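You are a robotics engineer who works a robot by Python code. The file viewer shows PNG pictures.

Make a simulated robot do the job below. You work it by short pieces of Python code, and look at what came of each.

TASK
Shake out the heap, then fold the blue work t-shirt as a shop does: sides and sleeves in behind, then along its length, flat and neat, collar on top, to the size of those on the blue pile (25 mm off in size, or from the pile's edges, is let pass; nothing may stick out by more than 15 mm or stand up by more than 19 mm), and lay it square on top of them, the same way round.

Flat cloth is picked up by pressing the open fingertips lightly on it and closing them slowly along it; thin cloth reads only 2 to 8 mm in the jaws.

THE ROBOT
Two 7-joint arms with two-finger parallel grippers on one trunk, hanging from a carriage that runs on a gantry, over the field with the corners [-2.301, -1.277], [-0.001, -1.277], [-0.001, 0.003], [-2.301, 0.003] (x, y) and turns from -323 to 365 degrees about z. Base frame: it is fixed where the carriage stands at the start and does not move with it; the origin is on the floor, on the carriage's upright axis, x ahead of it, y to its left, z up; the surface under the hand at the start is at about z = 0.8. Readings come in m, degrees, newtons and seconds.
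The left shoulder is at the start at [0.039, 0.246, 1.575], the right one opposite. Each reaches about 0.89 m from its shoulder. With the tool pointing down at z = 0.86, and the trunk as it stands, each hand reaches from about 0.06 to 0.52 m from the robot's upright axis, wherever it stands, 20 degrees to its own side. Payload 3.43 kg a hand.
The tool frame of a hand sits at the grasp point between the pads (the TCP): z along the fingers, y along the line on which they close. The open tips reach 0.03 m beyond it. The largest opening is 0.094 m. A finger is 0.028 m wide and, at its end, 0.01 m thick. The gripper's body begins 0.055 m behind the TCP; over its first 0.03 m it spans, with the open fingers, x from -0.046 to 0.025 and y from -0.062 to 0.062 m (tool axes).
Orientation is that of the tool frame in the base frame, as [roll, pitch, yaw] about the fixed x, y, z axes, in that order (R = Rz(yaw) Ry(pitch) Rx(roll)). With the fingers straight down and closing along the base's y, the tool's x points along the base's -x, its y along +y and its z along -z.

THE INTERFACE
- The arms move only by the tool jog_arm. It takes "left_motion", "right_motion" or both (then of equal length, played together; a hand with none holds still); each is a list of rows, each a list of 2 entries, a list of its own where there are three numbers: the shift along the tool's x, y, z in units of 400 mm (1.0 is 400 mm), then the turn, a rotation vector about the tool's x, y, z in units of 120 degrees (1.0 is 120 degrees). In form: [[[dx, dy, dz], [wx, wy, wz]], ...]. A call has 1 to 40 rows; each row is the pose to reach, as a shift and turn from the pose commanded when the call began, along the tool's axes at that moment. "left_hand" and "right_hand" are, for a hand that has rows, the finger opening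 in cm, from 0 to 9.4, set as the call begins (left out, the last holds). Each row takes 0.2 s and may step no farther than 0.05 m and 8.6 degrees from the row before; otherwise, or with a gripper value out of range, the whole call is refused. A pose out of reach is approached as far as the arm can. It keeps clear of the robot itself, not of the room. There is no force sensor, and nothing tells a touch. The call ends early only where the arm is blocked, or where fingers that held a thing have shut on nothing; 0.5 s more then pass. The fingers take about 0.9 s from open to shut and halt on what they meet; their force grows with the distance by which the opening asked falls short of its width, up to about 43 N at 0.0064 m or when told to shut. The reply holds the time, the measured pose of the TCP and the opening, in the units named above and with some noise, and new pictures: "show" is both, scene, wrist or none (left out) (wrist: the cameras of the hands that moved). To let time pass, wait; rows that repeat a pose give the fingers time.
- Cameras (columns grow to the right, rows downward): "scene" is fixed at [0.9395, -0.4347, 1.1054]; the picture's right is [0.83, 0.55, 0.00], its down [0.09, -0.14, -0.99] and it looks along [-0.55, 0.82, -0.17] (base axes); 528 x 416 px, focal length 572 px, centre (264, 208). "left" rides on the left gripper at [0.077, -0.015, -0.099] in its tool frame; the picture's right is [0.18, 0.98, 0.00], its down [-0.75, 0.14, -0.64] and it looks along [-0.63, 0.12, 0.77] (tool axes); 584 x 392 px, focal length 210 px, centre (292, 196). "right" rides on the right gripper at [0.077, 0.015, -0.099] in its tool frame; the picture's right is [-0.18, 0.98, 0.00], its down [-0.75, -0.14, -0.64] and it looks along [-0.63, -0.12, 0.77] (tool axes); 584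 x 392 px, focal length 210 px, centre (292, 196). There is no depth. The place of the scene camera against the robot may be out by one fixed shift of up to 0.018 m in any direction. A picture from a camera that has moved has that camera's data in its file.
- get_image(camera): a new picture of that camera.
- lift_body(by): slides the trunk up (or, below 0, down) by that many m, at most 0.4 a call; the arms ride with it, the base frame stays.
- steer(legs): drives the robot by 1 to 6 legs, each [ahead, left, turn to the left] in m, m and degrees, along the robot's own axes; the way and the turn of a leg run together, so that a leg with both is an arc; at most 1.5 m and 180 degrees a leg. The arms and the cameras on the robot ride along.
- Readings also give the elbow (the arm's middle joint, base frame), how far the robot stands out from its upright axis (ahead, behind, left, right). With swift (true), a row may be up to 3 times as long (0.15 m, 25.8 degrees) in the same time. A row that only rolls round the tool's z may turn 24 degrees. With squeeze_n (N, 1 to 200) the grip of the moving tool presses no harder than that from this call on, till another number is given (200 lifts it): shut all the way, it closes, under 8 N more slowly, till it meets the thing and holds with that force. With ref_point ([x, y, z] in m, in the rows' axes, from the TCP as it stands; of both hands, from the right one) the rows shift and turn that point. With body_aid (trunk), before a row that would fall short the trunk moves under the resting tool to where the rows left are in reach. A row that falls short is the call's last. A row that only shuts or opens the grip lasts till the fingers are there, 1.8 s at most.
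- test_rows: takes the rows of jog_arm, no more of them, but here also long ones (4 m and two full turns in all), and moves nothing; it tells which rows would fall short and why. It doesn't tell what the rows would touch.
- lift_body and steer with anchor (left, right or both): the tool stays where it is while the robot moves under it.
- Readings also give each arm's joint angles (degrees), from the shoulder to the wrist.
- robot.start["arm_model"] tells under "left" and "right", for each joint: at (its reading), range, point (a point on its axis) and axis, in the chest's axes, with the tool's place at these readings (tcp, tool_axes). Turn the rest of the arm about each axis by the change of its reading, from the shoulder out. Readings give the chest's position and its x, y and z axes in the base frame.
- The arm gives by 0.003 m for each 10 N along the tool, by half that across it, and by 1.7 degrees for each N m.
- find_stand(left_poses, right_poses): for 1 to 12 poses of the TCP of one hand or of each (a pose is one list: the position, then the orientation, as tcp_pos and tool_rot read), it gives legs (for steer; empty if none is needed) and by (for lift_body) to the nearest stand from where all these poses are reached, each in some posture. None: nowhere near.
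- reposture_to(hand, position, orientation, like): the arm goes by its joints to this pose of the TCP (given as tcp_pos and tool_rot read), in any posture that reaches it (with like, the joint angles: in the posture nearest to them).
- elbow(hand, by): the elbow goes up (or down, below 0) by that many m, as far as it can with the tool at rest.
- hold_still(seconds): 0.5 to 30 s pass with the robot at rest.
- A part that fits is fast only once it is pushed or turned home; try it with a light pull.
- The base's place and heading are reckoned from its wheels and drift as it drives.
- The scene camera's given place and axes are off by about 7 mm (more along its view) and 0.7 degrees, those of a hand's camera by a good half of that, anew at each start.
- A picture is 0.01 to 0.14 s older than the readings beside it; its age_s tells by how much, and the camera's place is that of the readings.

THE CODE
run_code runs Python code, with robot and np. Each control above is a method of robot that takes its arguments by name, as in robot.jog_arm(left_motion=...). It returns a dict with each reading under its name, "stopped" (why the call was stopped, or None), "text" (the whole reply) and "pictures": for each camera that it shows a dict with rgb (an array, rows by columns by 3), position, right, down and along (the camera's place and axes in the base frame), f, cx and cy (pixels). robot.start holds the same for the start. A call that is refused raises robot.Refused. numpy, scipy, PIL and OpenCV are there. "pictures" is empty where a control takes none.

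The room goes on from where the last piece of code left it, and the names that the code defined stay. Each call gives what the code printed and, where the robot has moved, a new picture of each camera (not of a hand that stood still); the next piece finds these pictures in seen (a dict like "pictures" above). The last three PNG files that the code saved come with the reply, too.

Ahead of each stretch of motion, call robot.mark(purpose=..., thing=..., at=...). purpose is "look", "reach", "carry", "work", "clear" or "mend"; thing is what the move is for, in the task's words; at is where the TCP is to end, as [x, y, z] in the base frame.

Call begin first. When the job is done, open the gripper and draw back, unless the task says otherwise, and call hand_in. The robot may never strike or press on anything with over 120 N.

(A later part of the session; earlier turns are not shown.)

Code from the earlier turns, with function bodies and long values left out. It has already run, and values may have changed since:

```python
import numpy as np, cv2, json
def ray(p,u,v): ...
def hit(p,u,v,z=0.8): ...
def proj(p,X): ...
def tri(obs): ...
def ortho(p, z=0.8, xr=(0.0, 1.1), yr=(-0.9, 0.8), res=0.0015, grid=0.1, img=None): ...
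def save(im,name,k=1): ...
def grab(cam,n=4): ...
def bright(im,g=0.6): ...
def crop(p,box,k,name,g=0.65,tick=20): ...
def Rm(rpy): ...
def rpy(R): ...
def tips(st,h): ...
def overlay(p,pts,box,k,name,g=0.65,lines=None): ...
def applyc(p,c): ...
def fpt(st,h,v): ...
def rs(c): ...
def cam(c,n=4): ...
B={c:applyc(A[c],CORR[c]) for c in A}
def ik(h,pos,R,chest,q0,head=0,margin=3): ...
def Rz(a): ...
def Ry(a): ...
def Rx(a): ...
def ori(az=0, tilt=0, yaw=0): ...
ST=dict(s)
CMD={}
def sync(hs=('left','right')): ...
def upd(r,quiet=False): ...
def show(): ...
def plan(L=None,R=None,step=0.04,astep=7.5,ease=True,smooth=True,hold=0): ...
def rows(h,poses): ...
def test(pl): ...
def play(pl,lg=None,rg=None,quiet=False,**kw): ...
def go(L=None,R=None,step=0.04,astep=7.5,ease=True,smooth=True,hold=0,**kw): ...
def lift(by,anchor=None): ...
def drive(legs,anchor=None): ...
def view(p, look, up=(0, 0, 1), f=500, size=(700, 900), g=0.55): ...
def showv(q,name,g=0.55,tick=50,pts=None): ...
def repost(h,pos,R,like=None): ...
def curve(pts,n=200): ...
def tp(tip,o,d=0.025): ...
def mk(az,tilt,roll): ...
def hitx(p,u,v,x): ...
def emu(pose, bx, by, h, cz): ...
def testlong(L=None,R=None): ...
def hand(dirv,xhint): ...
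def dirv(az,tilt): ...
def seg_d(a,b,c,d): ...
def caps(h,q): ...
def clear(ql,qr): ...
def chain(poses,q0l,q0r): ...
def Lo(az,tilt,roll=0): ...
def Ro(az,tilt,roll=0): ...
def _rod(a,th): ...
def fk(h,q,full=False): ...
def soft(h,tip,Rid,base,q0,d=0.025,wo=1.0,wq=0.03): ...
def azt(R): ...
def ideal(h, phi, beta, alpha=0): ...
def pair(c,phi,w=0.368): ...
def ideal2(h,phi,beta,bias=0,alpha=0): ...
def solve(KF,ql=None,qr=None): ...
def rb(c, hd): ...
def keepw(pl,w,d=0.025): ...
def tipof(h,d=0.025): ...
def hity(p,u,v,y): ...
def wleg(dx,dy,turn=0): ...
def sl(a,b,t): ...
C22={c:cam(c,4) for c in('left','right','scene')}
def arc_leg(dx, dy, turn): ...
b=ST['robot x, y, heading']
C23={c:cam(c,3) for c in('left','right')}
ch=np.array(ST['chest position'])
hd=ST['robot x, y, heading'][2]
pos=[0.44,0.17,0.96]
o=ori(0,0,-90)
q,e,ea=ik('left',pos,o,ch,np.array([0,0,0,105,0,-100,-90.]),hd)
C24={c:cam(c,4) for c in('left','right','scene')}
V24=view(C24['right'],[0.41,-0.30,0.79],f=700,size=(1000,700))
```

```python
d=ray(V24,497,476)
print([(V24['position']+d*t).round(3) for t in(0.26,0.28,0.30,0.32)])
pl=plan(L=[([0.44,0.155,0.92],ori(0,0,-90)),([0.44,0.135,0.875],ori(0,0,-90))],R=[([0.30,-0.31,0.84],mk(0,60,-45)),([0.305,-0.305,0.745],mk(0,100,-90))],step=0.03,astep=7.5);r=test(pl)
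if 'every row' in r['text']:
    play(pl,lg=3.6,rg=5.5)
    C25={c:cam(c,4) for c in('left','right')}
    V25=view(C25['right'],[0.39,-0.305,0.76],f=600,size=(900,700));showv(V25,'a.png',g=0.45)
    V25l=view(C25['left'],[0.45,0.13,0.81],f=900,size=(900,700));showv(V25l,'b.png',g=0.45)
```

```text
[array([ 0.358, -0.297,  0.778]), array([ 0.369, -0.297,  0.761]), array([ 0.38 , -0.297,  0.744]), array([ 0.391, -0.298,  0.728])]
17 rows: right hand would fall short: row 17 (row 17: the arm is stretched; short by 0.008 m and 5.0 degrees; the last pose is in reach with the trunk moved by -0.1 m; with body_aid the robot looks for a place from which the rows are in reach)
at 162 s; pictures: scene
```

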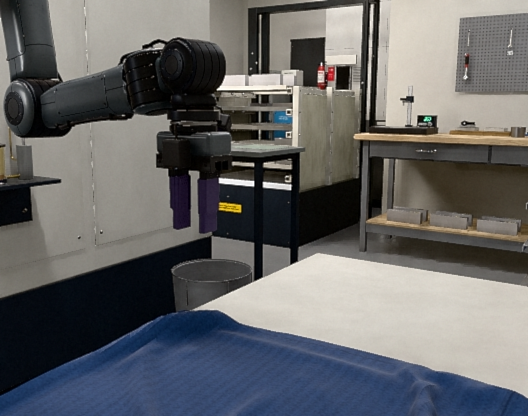

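```python
lift(-0.085)
pl=plan(L=[([0.44,0.155,0.875],ori(0,0,-90)),([0.44,0.135,0.870],ori(0,0,-90))],R=[([0.30,-0.305,0.80],mk(0,60,-45)),([0.30,-0.298,0.745],mk(0,100,-90))],step=0.03,astep=7.5);r=test(pl)
if 'every row' in r['text']:
    play(pl,lg=3.6,rg=5.5)
    C25={c:cam(c,4) for c in('left','right')}
    V25=view(C25['right'],[0.39,-0.305,0.76],f=600,size=(900,700));showv(V25,'a.png',g=0.45)
    V25l=view(C25['left'],[0.45,0.13,0.81],f=900,size=(900,700));showv(V25l,'b.png',g=0.45)
```

```text
left [0.4406, 0.1699, 0.8756] err [0. 0. 0.] 0.0 grip 0.0352 q [3.3, -0.6, -4.7, 100.7, -0.3, -104.0, -85.4] elb [0.083, 0.197, 1.008]
right [0.3306, -0.31, 0.8556] err [0. 0. 0.] 0.0 grip 0.0352 q [-30.7, -5.9, 8.7, 124.4, -9.9, -68.3, 0.2] elb [-0.108, -0.261, 1.039]
chest [-0.0046, -0.0445, 1.3448] base [-0.0045, -0.0421, 0.7] t 163.7
17 rows: every row is in reach
left [0.4397, 0.1342, 0.8692] err [-0.3 -0.8 -0.8] 0.4 grip 0.0352 q [3.9, -0.6, -10.2, 98.9, 0.0, -103.2, -80.7] elb [0.087, 0.194, 1.009]
right [0.2994, -0.2982, 0.744] err [-0.6 -0.2 -1. ] 0.4 grip 0.0552 q [-21.2, 4.2, -14.7, 55.0, 35.1, 63.2, -62.4] elb [-0.056, -0.308, 1.018]
chest [-0.0048, -0.0446, 1.3447] base [-0.0045, -0.0421, 0.7] t 167.5
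at 167 s; pictures: scene, right, left, a.png, b.png
```

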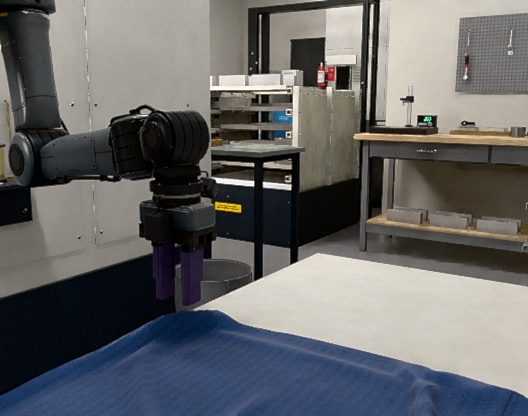

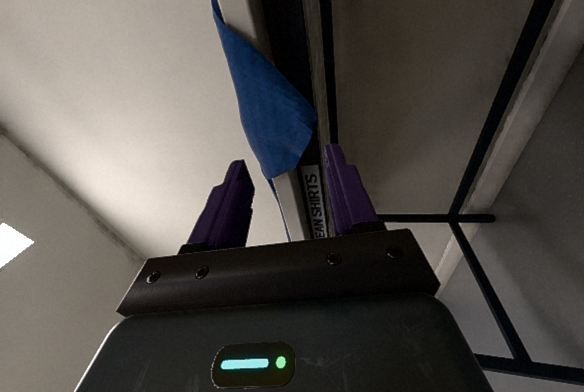

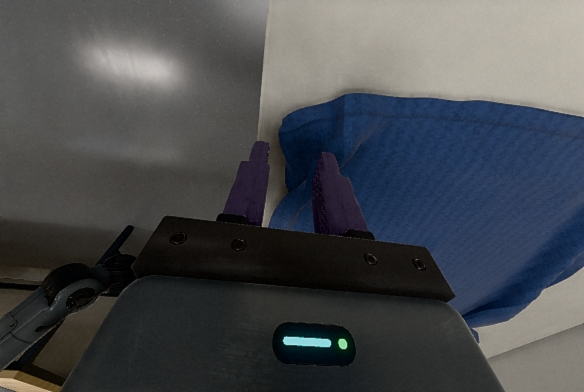

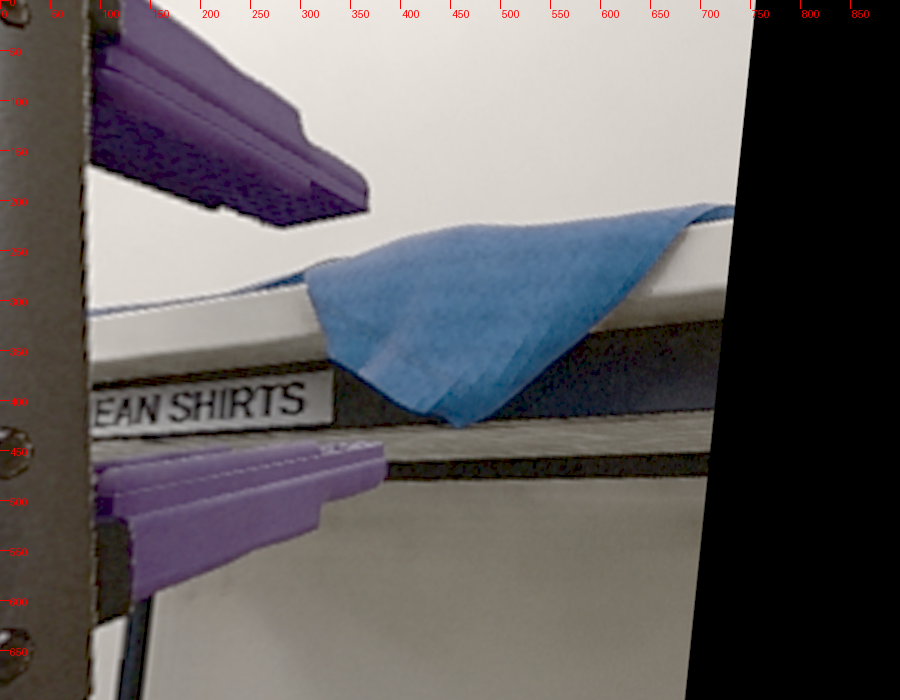

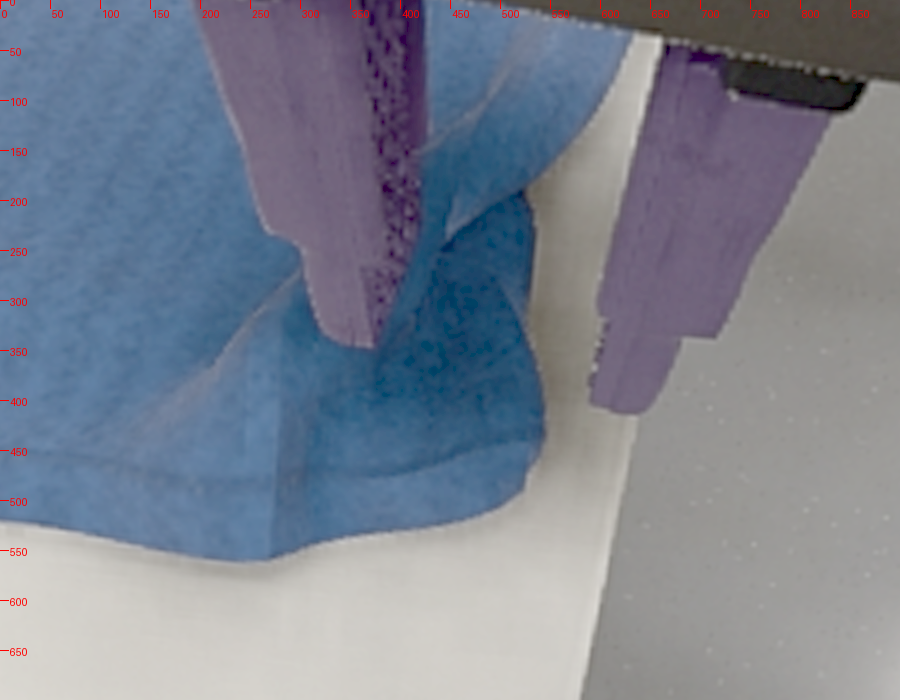

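```python
print('cuff',tri([(V24,497,476),(V25,460,427)]))
print('cuff2',tri([(V24,400,432),(V25,330,358)]))
print('edge top',[hitx(V25,*uv,0.411).round(4) for uv in[(100,318),(250,293),(700,225)]],'bottom',[hitx(V25,*uv,0.411).round(4) for uv in[(100,362),(700,292)]])
print('edge V24',[hit(V24,*uv,0.80).round(4) for uv in[(100,350),(280,343),(800,325),(950,319)]])
for uv in[(545,430),(520,495),(265,562),(530,195),(445,238),(10,523)]: print(uv,hit(V25l,*uv,0.806).round(3))
print('ridge tip',tri([(V25l,265,562),(C24['left'],318,105)]))
print('corner',tri([(V25l,525,490),(C24['left'],280,119)]))
```

```text
cuff (array([ 0.3902142 , -0.30276669,  0.73265424]), [array([11.1, -5.3]), array([-16. ,   3.9])])
cuff2 (array([ 0.39132262, -0.2572526 ,  0.76178025]), [array([-1.4,  0.9]), array([ 1.9, -0.4])])
edge top [array([ 0.411 , -0.106 ,  0.7999]), array([ 0.411 , -0.1996,  0.8011]), array([ 0.411 , -0.3879,  0.801 ])] bottom [array([ 0.411 , -0.1106,  0.7767]), array([ 0.411 , -0.3857,  0.7773])]
edge V24 [array([ 0.4072, -0.146 ,  0.8   ]), array([ 0.408 , -0.2145,  0.8   ]), array([ 0.4091, -0.4194,  0.8   ]), array([ 0.4099, -0.4807,  0.8   ])]
(545, 430) [0.428 0.14  0.806]
(520, 495) [0.429 0.154 0.806]
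(265, 562) [0.471 0.18  0.806]
(530, 195) [0.444 0.084 0.806]
(445, 238) [0.46  0.101 0.806]
(10, 523) [0.52  0.186 0.806]
ridge tip (array([0.46700455, 0.18272318, 0.81992628]), [array([0.1, 0.5]), array([0. , 0.1])])
corner (array([0.4319348 , 0.06212841, 0.55555745]), [array([0.2, 0.2]), array([0.1, 0. ])])
at 167 s; pictures: none, as the robot has not moved
```

```python
def handy(z,y):
    z=np.array(z,float);z/=np.linalg.norm(z);y=np.array(y,float);y=y-z*(y@z);y/=np.linalg.norm(y)
    return np.stack([np.cross(y,z),y,z],1)
oC=handy([0.56,0.79,0.26],[0.93,0,-0.35]);Pc=np.array([0.392,-0.302,0.755]);tC=Pc-oC[:,2]*0.015
so=tC-np.array([0.25,0.80,0.5])*0.055
pl=plan(L=[([0.438,0.143,0.868],ori(0,0,-90))],R=[(so+[0,0,0.033],oC)],step=0.03);r=test(pl)
print(testlong(R=[emu((so,oC),*ST['robot x, y, heading'],1.31),emu((tC,oC),*ST['robot x, y, heading'],1.31)]))
if 'every row' in r['text']:
    play(pl,rg=4.5);lift(-0.033)
    C26={c:cam(c,3) for c in('left','right')}
    V26=view(C26['right'],Pc,f=600,size=(900,700));showv(V26,'a.png',g=0.45,pts=[Pc,[0.388,-0.30,0.735]])
```

```text
11 rows: right hand would fall short: row 10, 11 (row 10: the arm is stretched; short by 0.009 m and 6.0 degrees; the last pose is in reach with the trunk moved by -0.1 m; with body_aid the robot looks for a place from which the rows are in reach)
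right hand would fall short: row 1 (row 1: the arm is stretched; short by 0.011 m and 8.0 degrees; another posture of the arm reaches the last pose; with body_aid the robot looks for a place from which the rows are in reach)
at 167 s; pictures: scene
```

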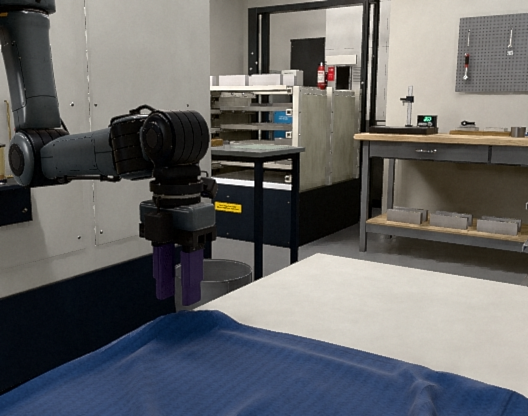

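```python
for az,tl in((50,97),(50,90),(45,90),(55,85)):
    oC=handy(dirv(az,tl),[0.93,0,-0.35]);tC=Pc-oC[:,2]*0.015;so=tC-np.array([0.35,0.85,0.35])*0.05
    print(az,tl,ik('right',so,oC,np.array([-0.0045,-0.044,1.31]),np.array(ST['right_joint angles']),0.7))
    print(testlong(R=[(so+[0,0,0.033],oC),(tC+[0,0,0.033],oC)]))
```

```text
50 97 (array([  2.80647706,  31.32319136, -51.63419238,  37.14987728,
        42.69630675,  77.92947475, -86.95479446]), np.float64(0.0006457455351099372), np.float64(0.0005196506101263762))
every row is in reach
50 90 (array([  1.50012546,  41.54814502, -59.17105721,  52.48888017,
        36.12785265,  63.46802722, -98.63740751]), np.float64(0.0011881725031660042), np.float64(0.0009355990010361779))
every row is in reach
45 90 (array([  -2.51232178,   41.40567108,  -54.2177445 ,   56.58149261,
         34.11493048,   59.33378553, -100.27863754]), np.float64(0.0011612465477803767), np.float64(0.0008686732368299178))
every row is in reach
55 85 (array([   5.35730568,   47.05181812,  -65.62486211,   57.3216705 ,
         30.03412807,   60.05333622, -106.76580163]), np.float64(0.0014261959321808459), np.float64(0.0011414355177391067))
every row is in reach
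at 167 s; pictures: scene
```

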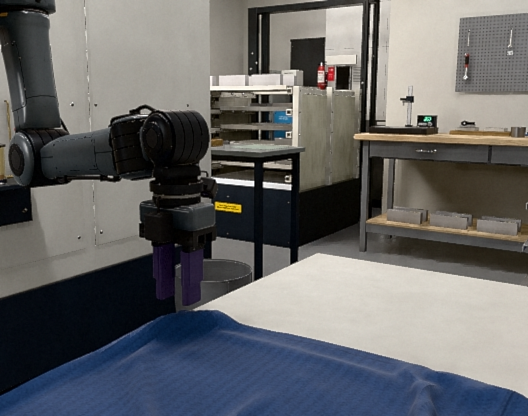

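```python
oC=handy(dirv(53,95),[0.93,0,-0.35]);tC=Pc-oC[:,2]*0.015;so=tC-np.array([0.35,0.85,0.35])*0.05
pl=plan(L=[([0.438,0.143,0.868],ori(0,0,-90))],R=[(so+[0,0,0.033],oC)],step=0.03);r=test(pl)
if 'every row' in r['text']:
    play(pl,rg=4.5);lift(-0.033)
    C26={c:cam(c,3) for c in('left','right')}
    V26=view(C26['right'],Pc,f=600,size=(900,700));showv(V26,'a.png',g=0.45,pts=[Pc,[0.388,-0.30,0.735]])
```

```text
11 rows: every row is in reach
left [0.438, 0.1431, 0.867] err [ 0.   0.1 -1. ] 0.4 grip 0.0352 q [3.4, -0.5, -8.9, 99.2, -0.3, -102.9, -81.7] elb [0.084, 0.195, 1.008]
right [0.365, -0.3564, 0.7685] err [-0.5  0.  -0.7] 0.2 grip 0.0453 q [4.5, 33.4, -56.0, 37.9, 41.5, 76.9, -89.7] elb [0.081, -0.455, 1.05]
chest [-0.0048, -0.0445, 1.3447] base [-0.0045, -0.042, 0.7] t 170.1
left [0.4382, 0.1433, 0.8346] err [0. 0. 0.] 0.0 grip 0.0352 q [3.4, -0.5, -8.9, 99.4, -0.3, -103.1, -81.7] elb [0.084, 0.195, 0.975]
right [0.3653, -0.3561, 0.7357] err [0. 0. 0.] 0.0 grip 0.0453 q [4.4, 33.7, -56.1, 38.5, 41.2, 76.6, -90.0] elb [0.08, -0.456, 1.017]
chest [-0.0046, -0.0445, 1.3111] base [-0.0045, -0.0421, 0.7] t 171.3
at 171 s; pictures: scene, right, left, a.png
```

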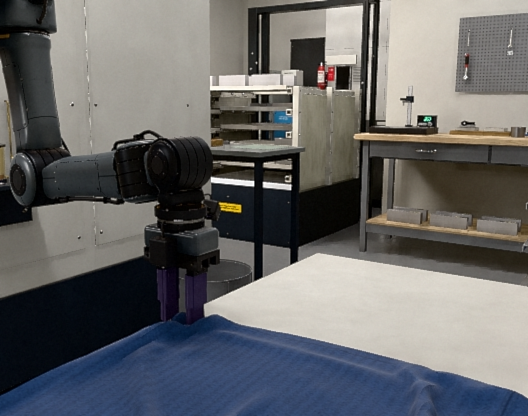

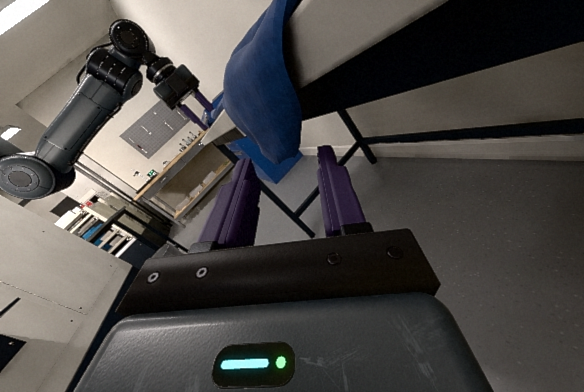

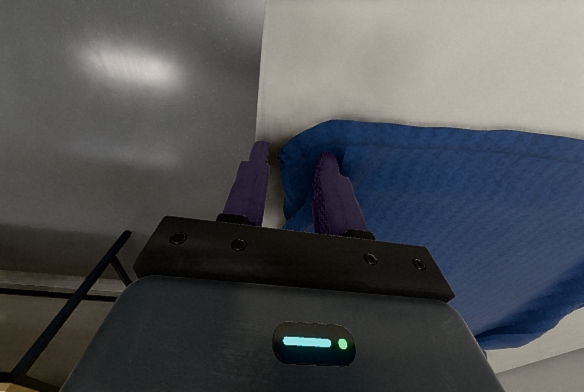

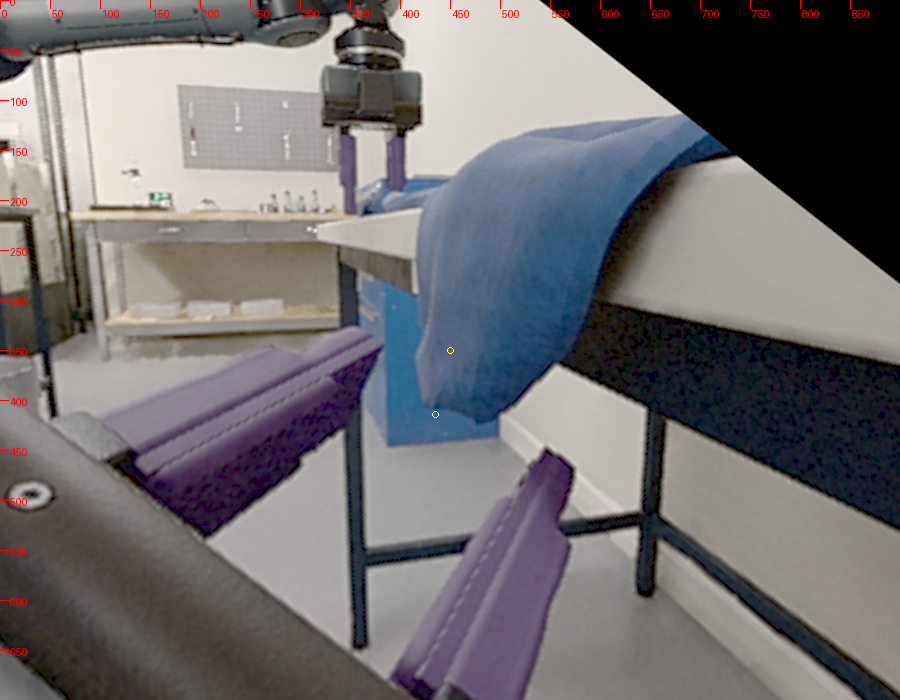

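```python
print('cuff',tri([(V25,460,427),(V26,482,420)]))
print('apron',tri([(V25,600,412),(V26,600,385)])[0], [hitx(V26,700,435,x).round(3) for x in(0.44,0.46)],[hitx(V25,600,412,x).round(3) for x in(0.44,0.46)])
go(L=[([0.438,0.143,0.8315],ori(0,0,-90))],R=[(tC+[0.001,-0.002,-0.002],oC)],step=0.02)
C27=cam('right',2);V27=view(C27,Pc,f=600,size=(900,700));showv(V27,'a.png',g=0.45)
```

```text
cuff (array([ 0.40093163, -0.30480156,  0.73430139]), [array([1.1, 2.1]), array([-1. , -2.5])])
apron [ 0.41867089 -0.34717084  0.74684454] [array([ 0.44 , -0.353,  0.741]), array([ 0.46 , -0.329,  0.731])] [array([ 0.44 , -0.347,  0.743]), array([ 0.46 , -0.345,  0.746])]
left [0.438, 0.1429, 0.8332] err [ 0.  -0.1  1.7] 0.6 grip 0.0352 q [3.1, -0.1, -9.5, 99.6, -0.1, -102.3, -80.8] elb [0.081, 0.197, 0.974]
right [0.3833, -0.3156, 0.7514] err [-0.7  0.3 -0.3] 0.2 grip 0.0453 q [6.5, 37.1, -64.8, 48.9, 44.2, 65.4, -89.9] elb [0.086, -0.472, 1.027]
chest [-0.0046, -0.0443, 1.3111] base [-0.0045, -0.0421, 0.7] t 172.5
at 173 s; pictures: scene, right, a.png
```

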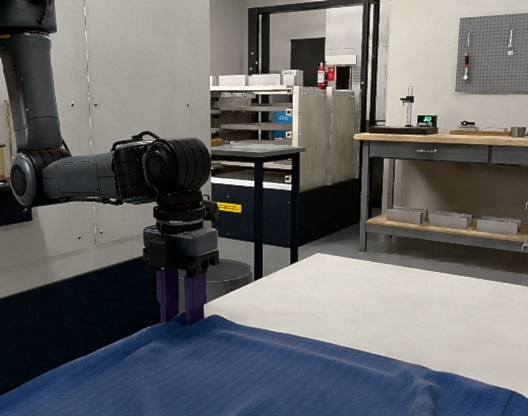

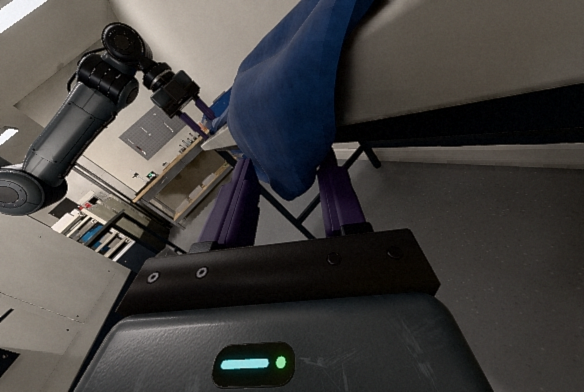

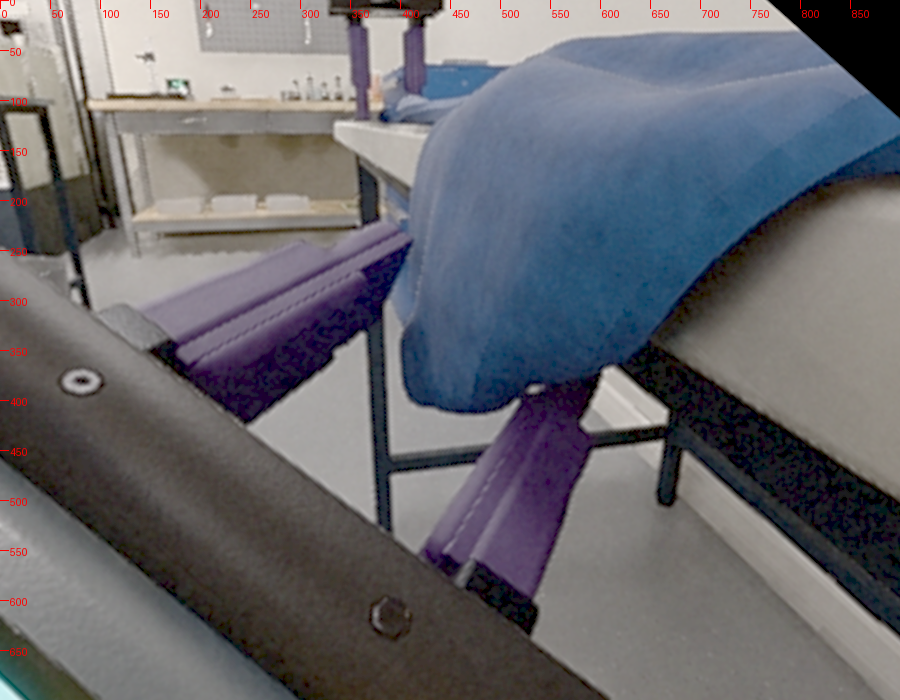

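```python
go(L=[(None,None)],R=[(None,None)],lg=0,rg=0)
```

```text
left [0.4388, 0.1424, 0.8334] err [ 0.8 -0.6  1.9] 0.4 grip 0.0026 q [3.1, -0.4, -9.1, 99.5, -0.1, -102.4, -81.2] elb [0.082, 0.195, 0.975]
right [0.3842, -0.316, 0.7517] err [ 0.2 -0.1  0. ] 0.3 grip 0.0064 q [6.5, 36.6, -64.2, 48.2, 44.2, 66.1, -89.9] elb [0.086, -0.469, 1.026]
chest [-0.0043, -0.0445, 1.3111] base [-0.0045, -0.0421, 0.7] t 174.0
at 174 s; pictures: scene, right, left
```

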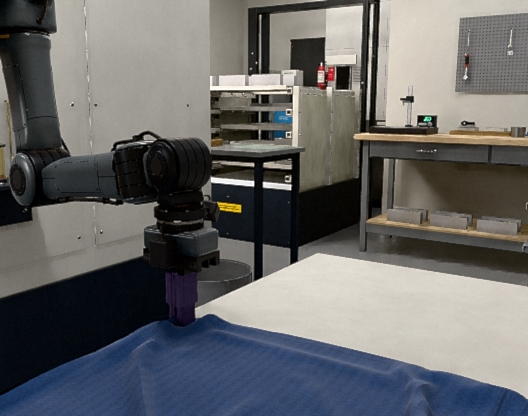

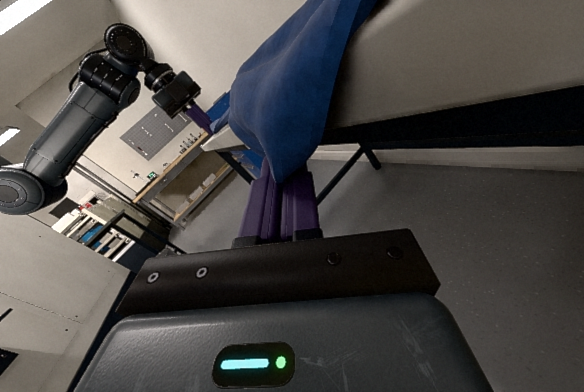

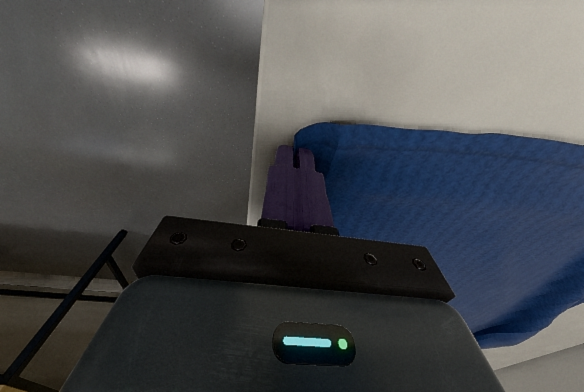

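```python
robot.mark(purpose='work',thing='draw the t-shirt flat and fold its near side and sleeve in',at=[0.52,0.19,0.845])
Lk=[tp([0.415,0.148,0.828],ori(0,8,-90)),tp([0.375,0.165,0.83],ori(0,18,-90)),tp([0.325,0.185,0.83],ori(0,25,-90))]
Rk=[tp([0.355,-0.31,0.785],mk(55,85,-135)),tp([0.30,-0.305,0.825],mk(60,70,-105)),tp([0.24,-0.295,0.83],mk(62,60,-90))]
print(azt(CMD['right'][1]))
pl=plan(L=Lk,R=Rk,step=0.018,astep=6);r=test(pl)
if 'every row' in r['text']:
    play(pl)
    C28={c:cam(c,3) for c in('left','right','scene')}
    def O(p,name,xr=(0.2,1.0),yr=(-0.55,0.35),res=0.001,z=0.806,grid=0.05,g=0.55): save(ortho(p,z=z,xr=xr,yr=yr,res=res,grid=grid,img=bright(p['rgb'],g)),name)
    O(C28['left'],'a.png');O(C28['right'],'b.png')
```

```text
[  53.   95. -152.]
14 rows: every row is in reach
left [0.3129, 0.1853, 0.8525] err [-1.5  0.3 -0.2] 0.4 grip 0.0026 q [-31.9, 15.3, -10.4, 130.6, 2.1, -72.3, -74.3] elb [-0.116, 0.285, 1.016]
right [0.2295, -0.3148, 0.842] err [-0.3 -0.7 -0.5] 0.5 grip 0.0064 q [3.4, 83.3, -79.2, 115.1, 16.2, 20.5, -57.8] elb [0.052, -0.623, 1.242]
chest [-0.0048, -0.0444, 1.3111] base [-0.0045, -0.0421, 0.7] t 178.7
at 181 s; pictures: scene, right, left, a.png, b.png
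```

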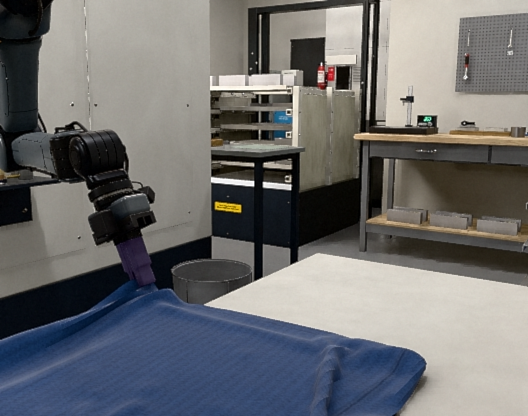

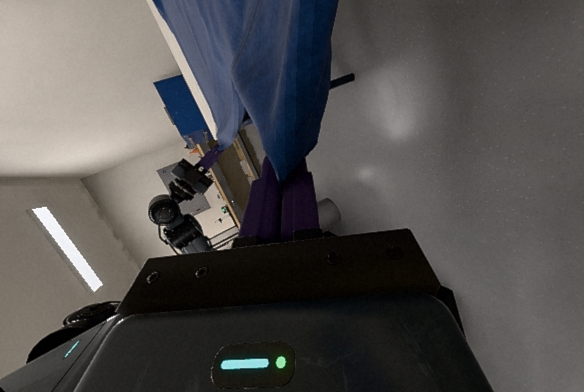

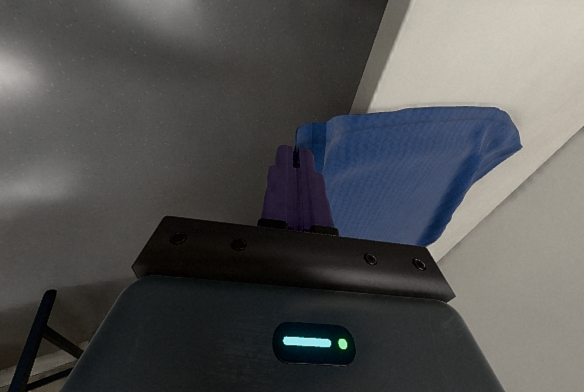

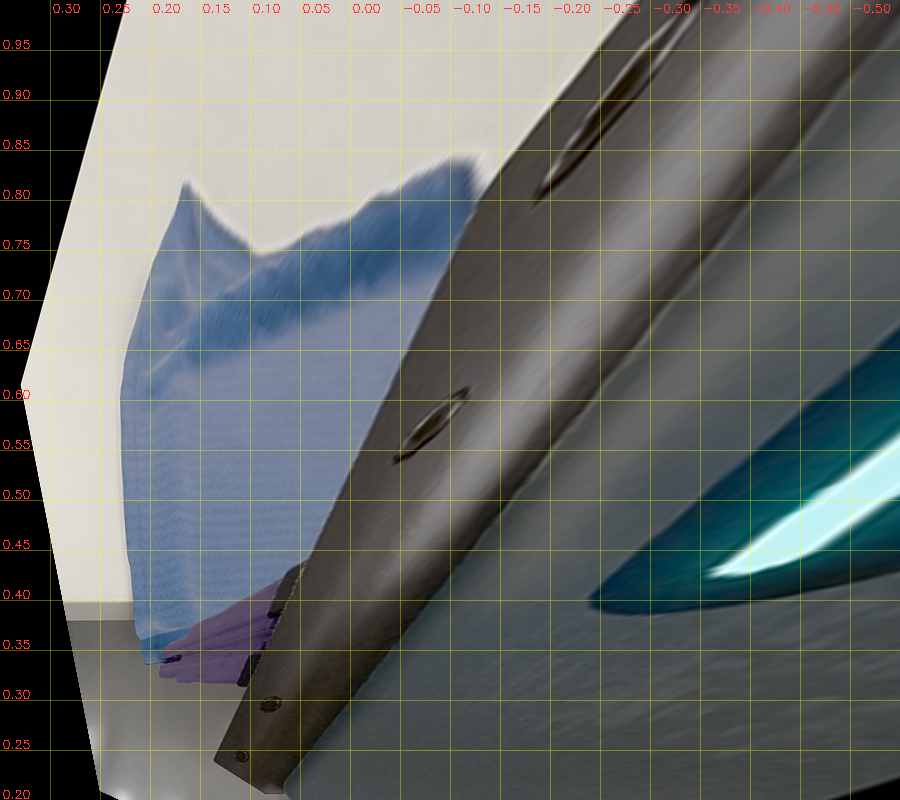

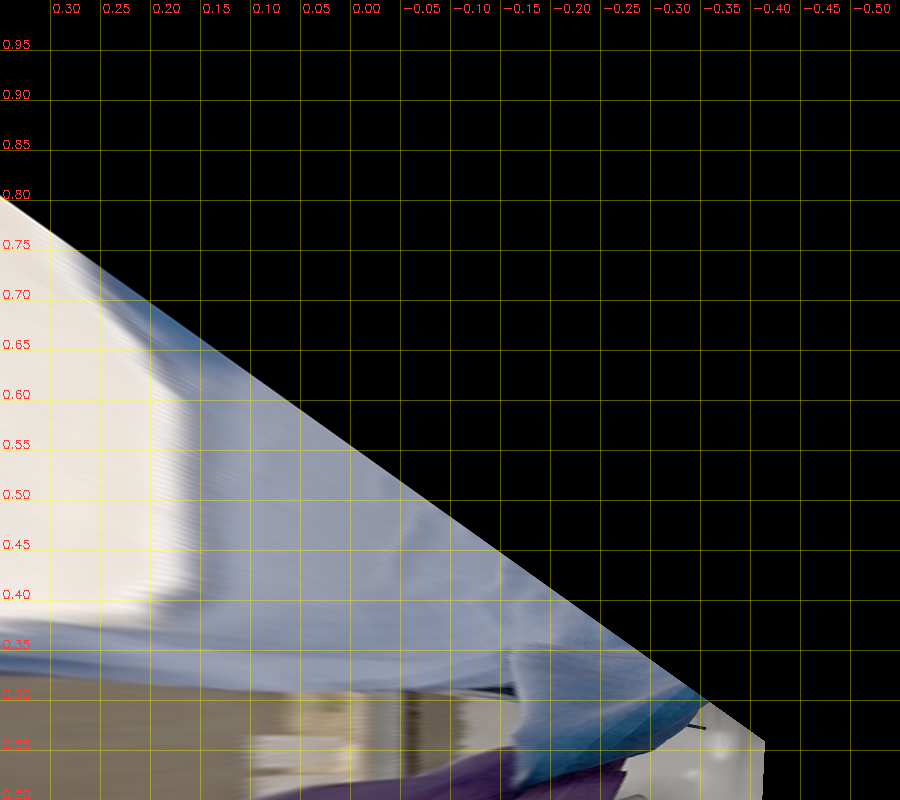

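```python
Lk=[tp([0.35,0.187,0.868],ori(0,20,-90)),tp([0.395,0.188,0.892],ori(0,10,-90)),tp([0.44,0.188,0.892],ori(0,2,-90))]
Rk=[tp([0.285,-0.298,0.915],mk(64,62,-55)),tp([0.37,-0.30,0.965],mk(66,64,-20)),tp([0.46,-0.30,0.965],mk(68,62,15))]
pl=plan(L=Lk,R=Rk,step=0.02,astep=7);r=test(pl)
if 'every row' in r['text']:
    play(pl)
    C29={c:cam(c,3) for c in('left','right','scene')}
    O(C29['left'],'a.png');O(C29['right'],'b.png');O(C29['scene'],'c.png')
```

```text
16 rows: every row is in reach
left [0.438, 0.1883, 0.9169] err [-1.1  0.3 -0.1] 0.3 grip 0.0026 q [4.9, -1.6, -1.0, 111.1, -4.5, -114.0, -85.5] elb [0.093, 0.193, 0.976]
right [0.4507, -0.3205, 0.9768] err [-1.  -0.   0.1] 0.4 grip 0.0064 q [27.1, 77.4, -54.1, 106.5, -23.7, 27.3, 62.7] elb [0.103, -0.615, 1.232]
chest [-0.0047, -0.0445, 1.3111] base [-0.0045, -0.0421, 0.7] t 188.9
at 191 s; pictures: scene, right, left, a.png, b.png, c.png
```

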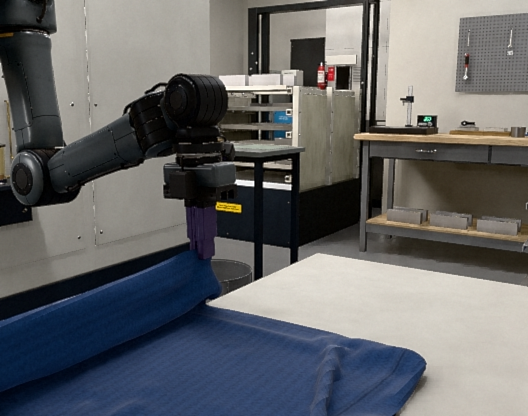

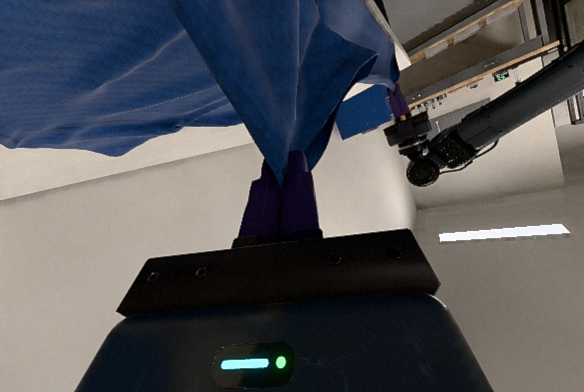

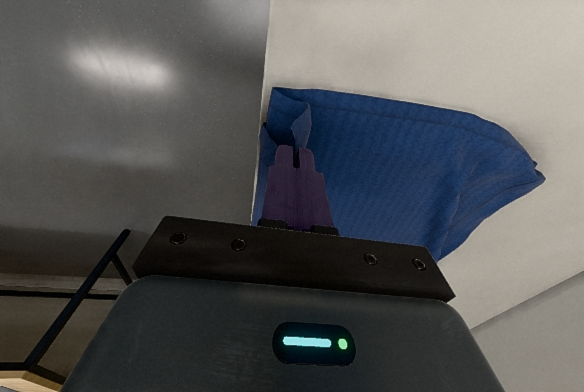

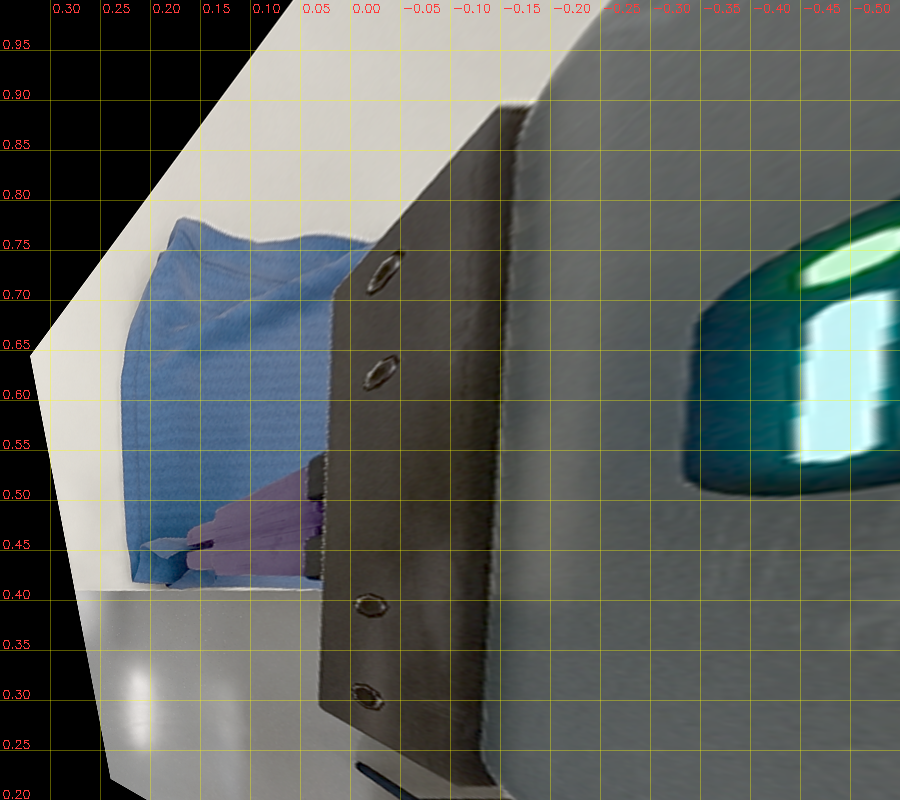

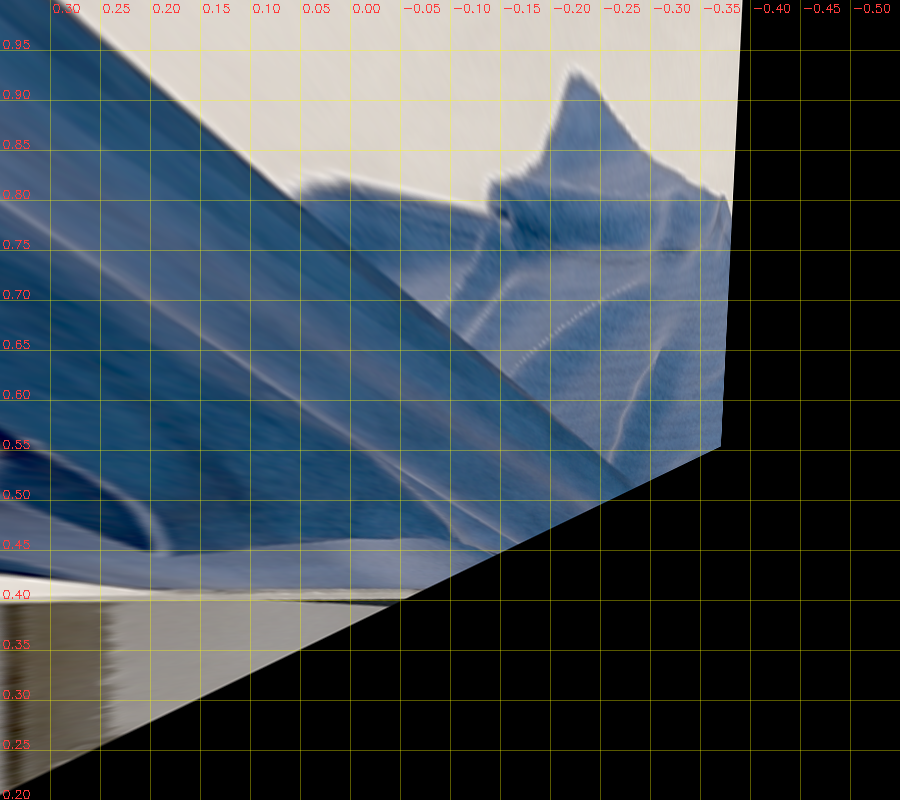

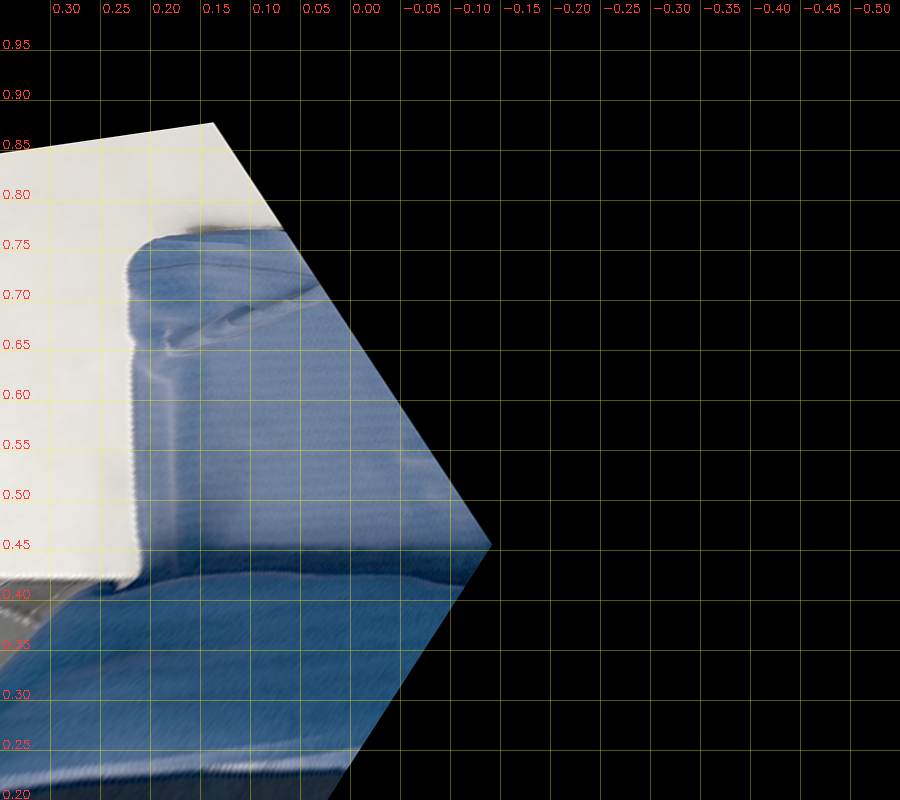

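```python
Lk=[tp([0.485,0.188,0.865],ori(0,-3,-90)),tp([0.508,0.188,0.824],ori(0,-12,-90))]
Rk=[tp([0.55,-0.30,0.905],mk(72,56,52)),tp([0.597,-0.30,0.834],mk(78,48,82))]
pl=plan(L=Lk,R=Rk,step=0.02,astep=7);r=test(pl)
if 'every row' in r['text']:
    play(pl)
    C30={c:cam(c,3) for c in('left','right','scene')}
    O(C30['left'],'a.png',z=0.812);O(C30['right'],'b.png',z=0.812)
```

```text
11 rows: every row is in reach
left [0.5126, 0.1876, 0.8485] err [-0.6 -0.4  0. ] 0.5 grip 0.0026 q [22.1, -1.6, -0.3, 76.8, -4.4, -110.5, -85.4] elb [0.189, 0.194, 1.009]
right [0.5921, -0.3181, 0.8512] err [-1.   0.1  0.5] 0.3 grip 0.0064 q [56.3, 36.3, -69.6, 41.0, -60.7, 31.4, 92.2] elb [0.288, -0.464, 1.159]
chest [-0.0047, -0.0445, 1.3113] base [-0.0045, -0.0421, 0.7] t 197.4
at 200 s; pictures: scene, right, left, a.png, b.png
```

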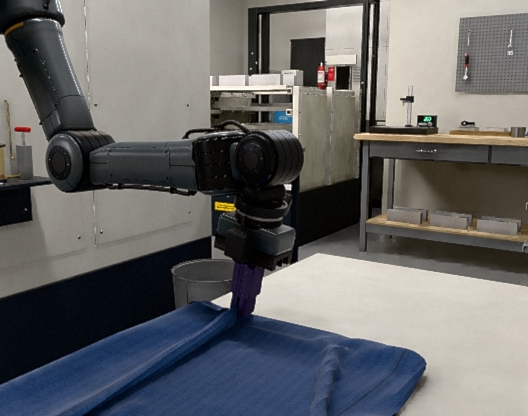

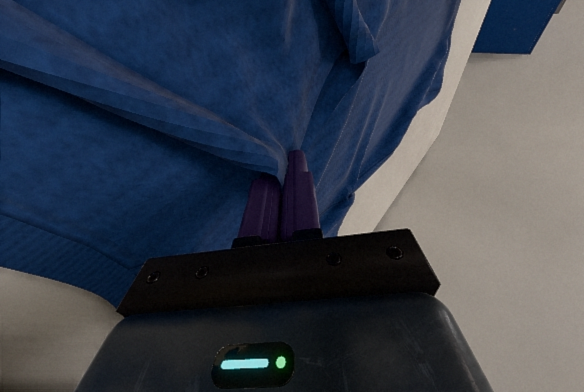

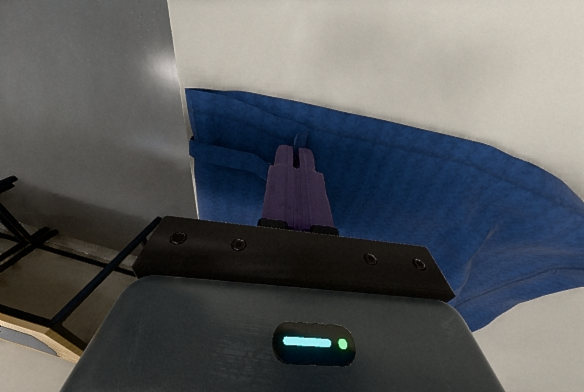

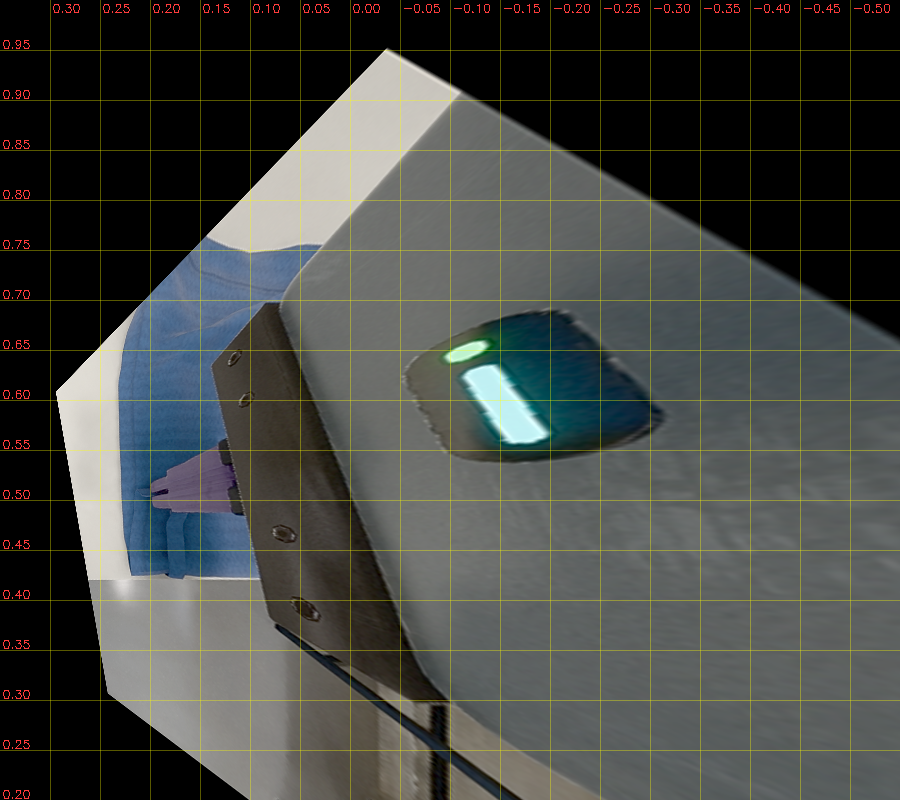

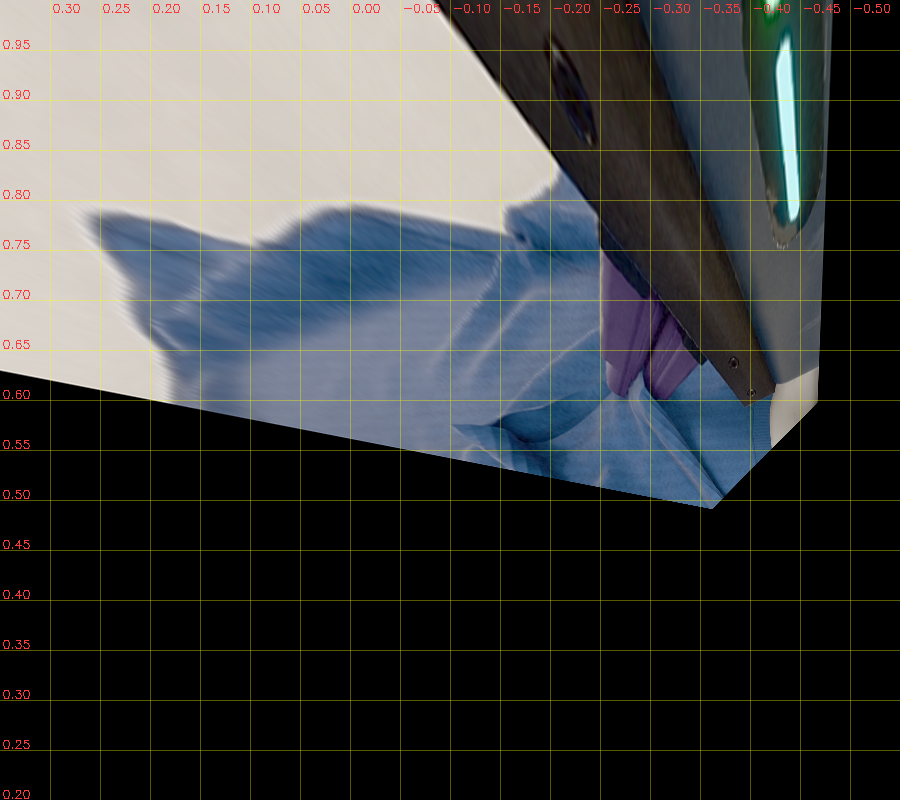

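```python
go(L=[(CMD['left'][0]+[0,0.015,0],None)],R=[(CMD['right'][0]+[0,-0.008,0],None)],step=0.015,quiet=True)
robot.mark(purpose='reach',thing='far side of the t-shirt: hem corner and sleeve',at=[0.76,0.17,0.84])
pL,oL=CMD['left'];pR,oR=CMD['right']
pl=plan(L=[(pL+[0.012,0,0.04],oL),([0.56,0.17,0.97],ori(0,10,-50)),([0.58,0.12,1.05],ori(0,15,0))],
        R=[(pR-oR[:,2]*0.045+[0.005,0,0.012],oR),([0.57,-0.33,0.98],mk(45,35,45)),([0.56,-0.27,1.05],ori(0,18,0))],step=0.035,astep=7.5)
pl={h:[CMD[h]]*3+v for h,v in pl.items()};r=test(pl)
if 'every row' in r['text']:
    play(pl,lg=3.6,rg=3.0)
    C31={c:cam(c,4) for c in('left','right','scene')}
    O(C31['left'],'a.png',z=0.81);O(C31['right'],'b.png',z=0.81)
```

```text
19 rows: left hand would fall short: row 14, 15, 16, 17, 18, 19 (row 14: the arm would meet the robot's body; short by 0.014 m and 7.0 degrees; another posture of the arm reaches the last pose; with body_aid the robot looks for a place from which the rows are in reach)
at 204 s; pictures: scene, right, left
```

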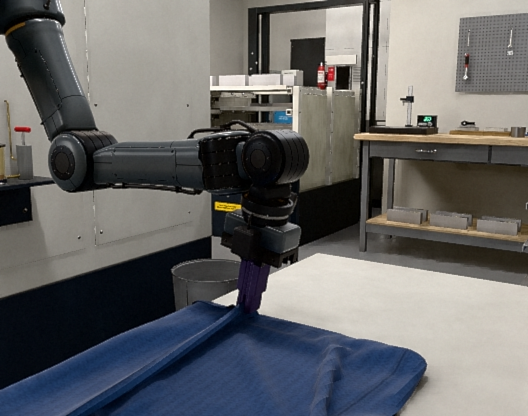

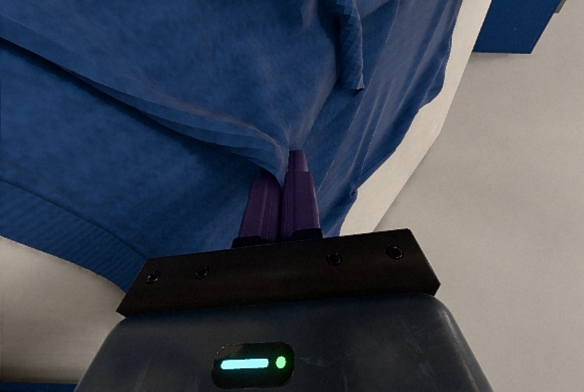

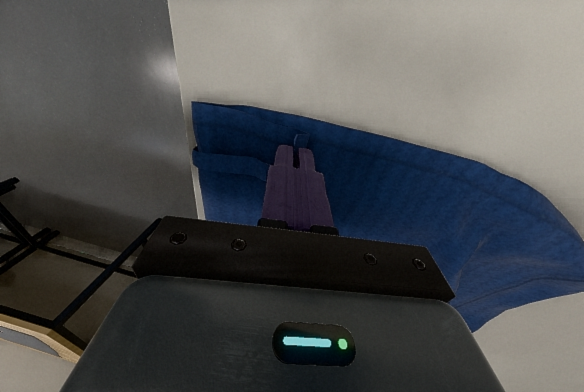

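```python
pl=plan(L=[(pL+[0.014,0,0.035],ori(0,-5,-90)),([0.60,0.20,0.95],ori(0,8,-90)),([0.68,0.19,1.04],ori(0,16,-90))],
        R=[(pR-oR[:,2]*0.045+[0.005,0,0.012],oR),([0.61,-0.35,0.96],mk(60,30,40)),([0.66,-0.34,1.05],ori(0,14,90))],step=0.035,astep=7.5)
pl={h:[CMD[h]]*3+v for h,v in pl.items()};r=test(pl)
print(azt(oR),azt(ori(0,14,90)))
```

```text
21 rows: every row is in reach
[78. 48. 82.] [  0.  14. -90.]
at 208 s; pictures: scene
```

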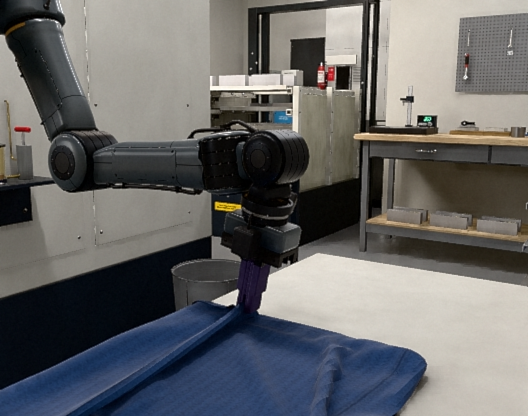

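```python
pl=plan(L=[(pL+[0.014,0,0.035],ori(0,-5,-90)),([0.60,0.20,0.95],ori(0,8,-90)),([0.66,0.19,1.04],ori(0,16,-90))],
        R=[(pR-oR[:,2]*0.045+[0.005,0,0.012],oR),([0.56,-0.33,0.96],mk(75,33,78)),([0.50,-0.28,1.06],mk(75,18,75))],step=0.035,astep=7.5)
pl={h:[CMD[h]]*3+v for h,v in pl.items()};r=test(pl)
if 'every row' in r['text']:
    play(pl,lg=3.6,rg=3.0)
    C31={c:cam(c,4) for c in('left','right','scene')}
    O(C31['left'],'a.png',z=0.81);O(C31['right'],'b.png',z=0.81)
```

```text
13 rows: every row is in reach
left [0.6581, 0.1896, 1.0408] err [-1.9 -0.4  0.8] 0.4 grip 0.0356 q [40.4, -1.3, -0.3, 79.1, -5.5, -103.4, -84.5] elb [0.276, 0.197, 1.073]
right [0.4987, -0.2808, 1.0601] err [-1.3 -0.8  0.1] 0.1 grip 0.0304 q [84.5, 54.8, -81.4, 103.1, -78.4, 5.7, 139.2] elb [0.261, -0.547, 1.294]
chest [-0.0047, -0.0445, 1.3107] base [-0.0045, -0.0421, 0.7] t 211.0
at 211 s; pictures: scene, right, left, a.png, b.png
```

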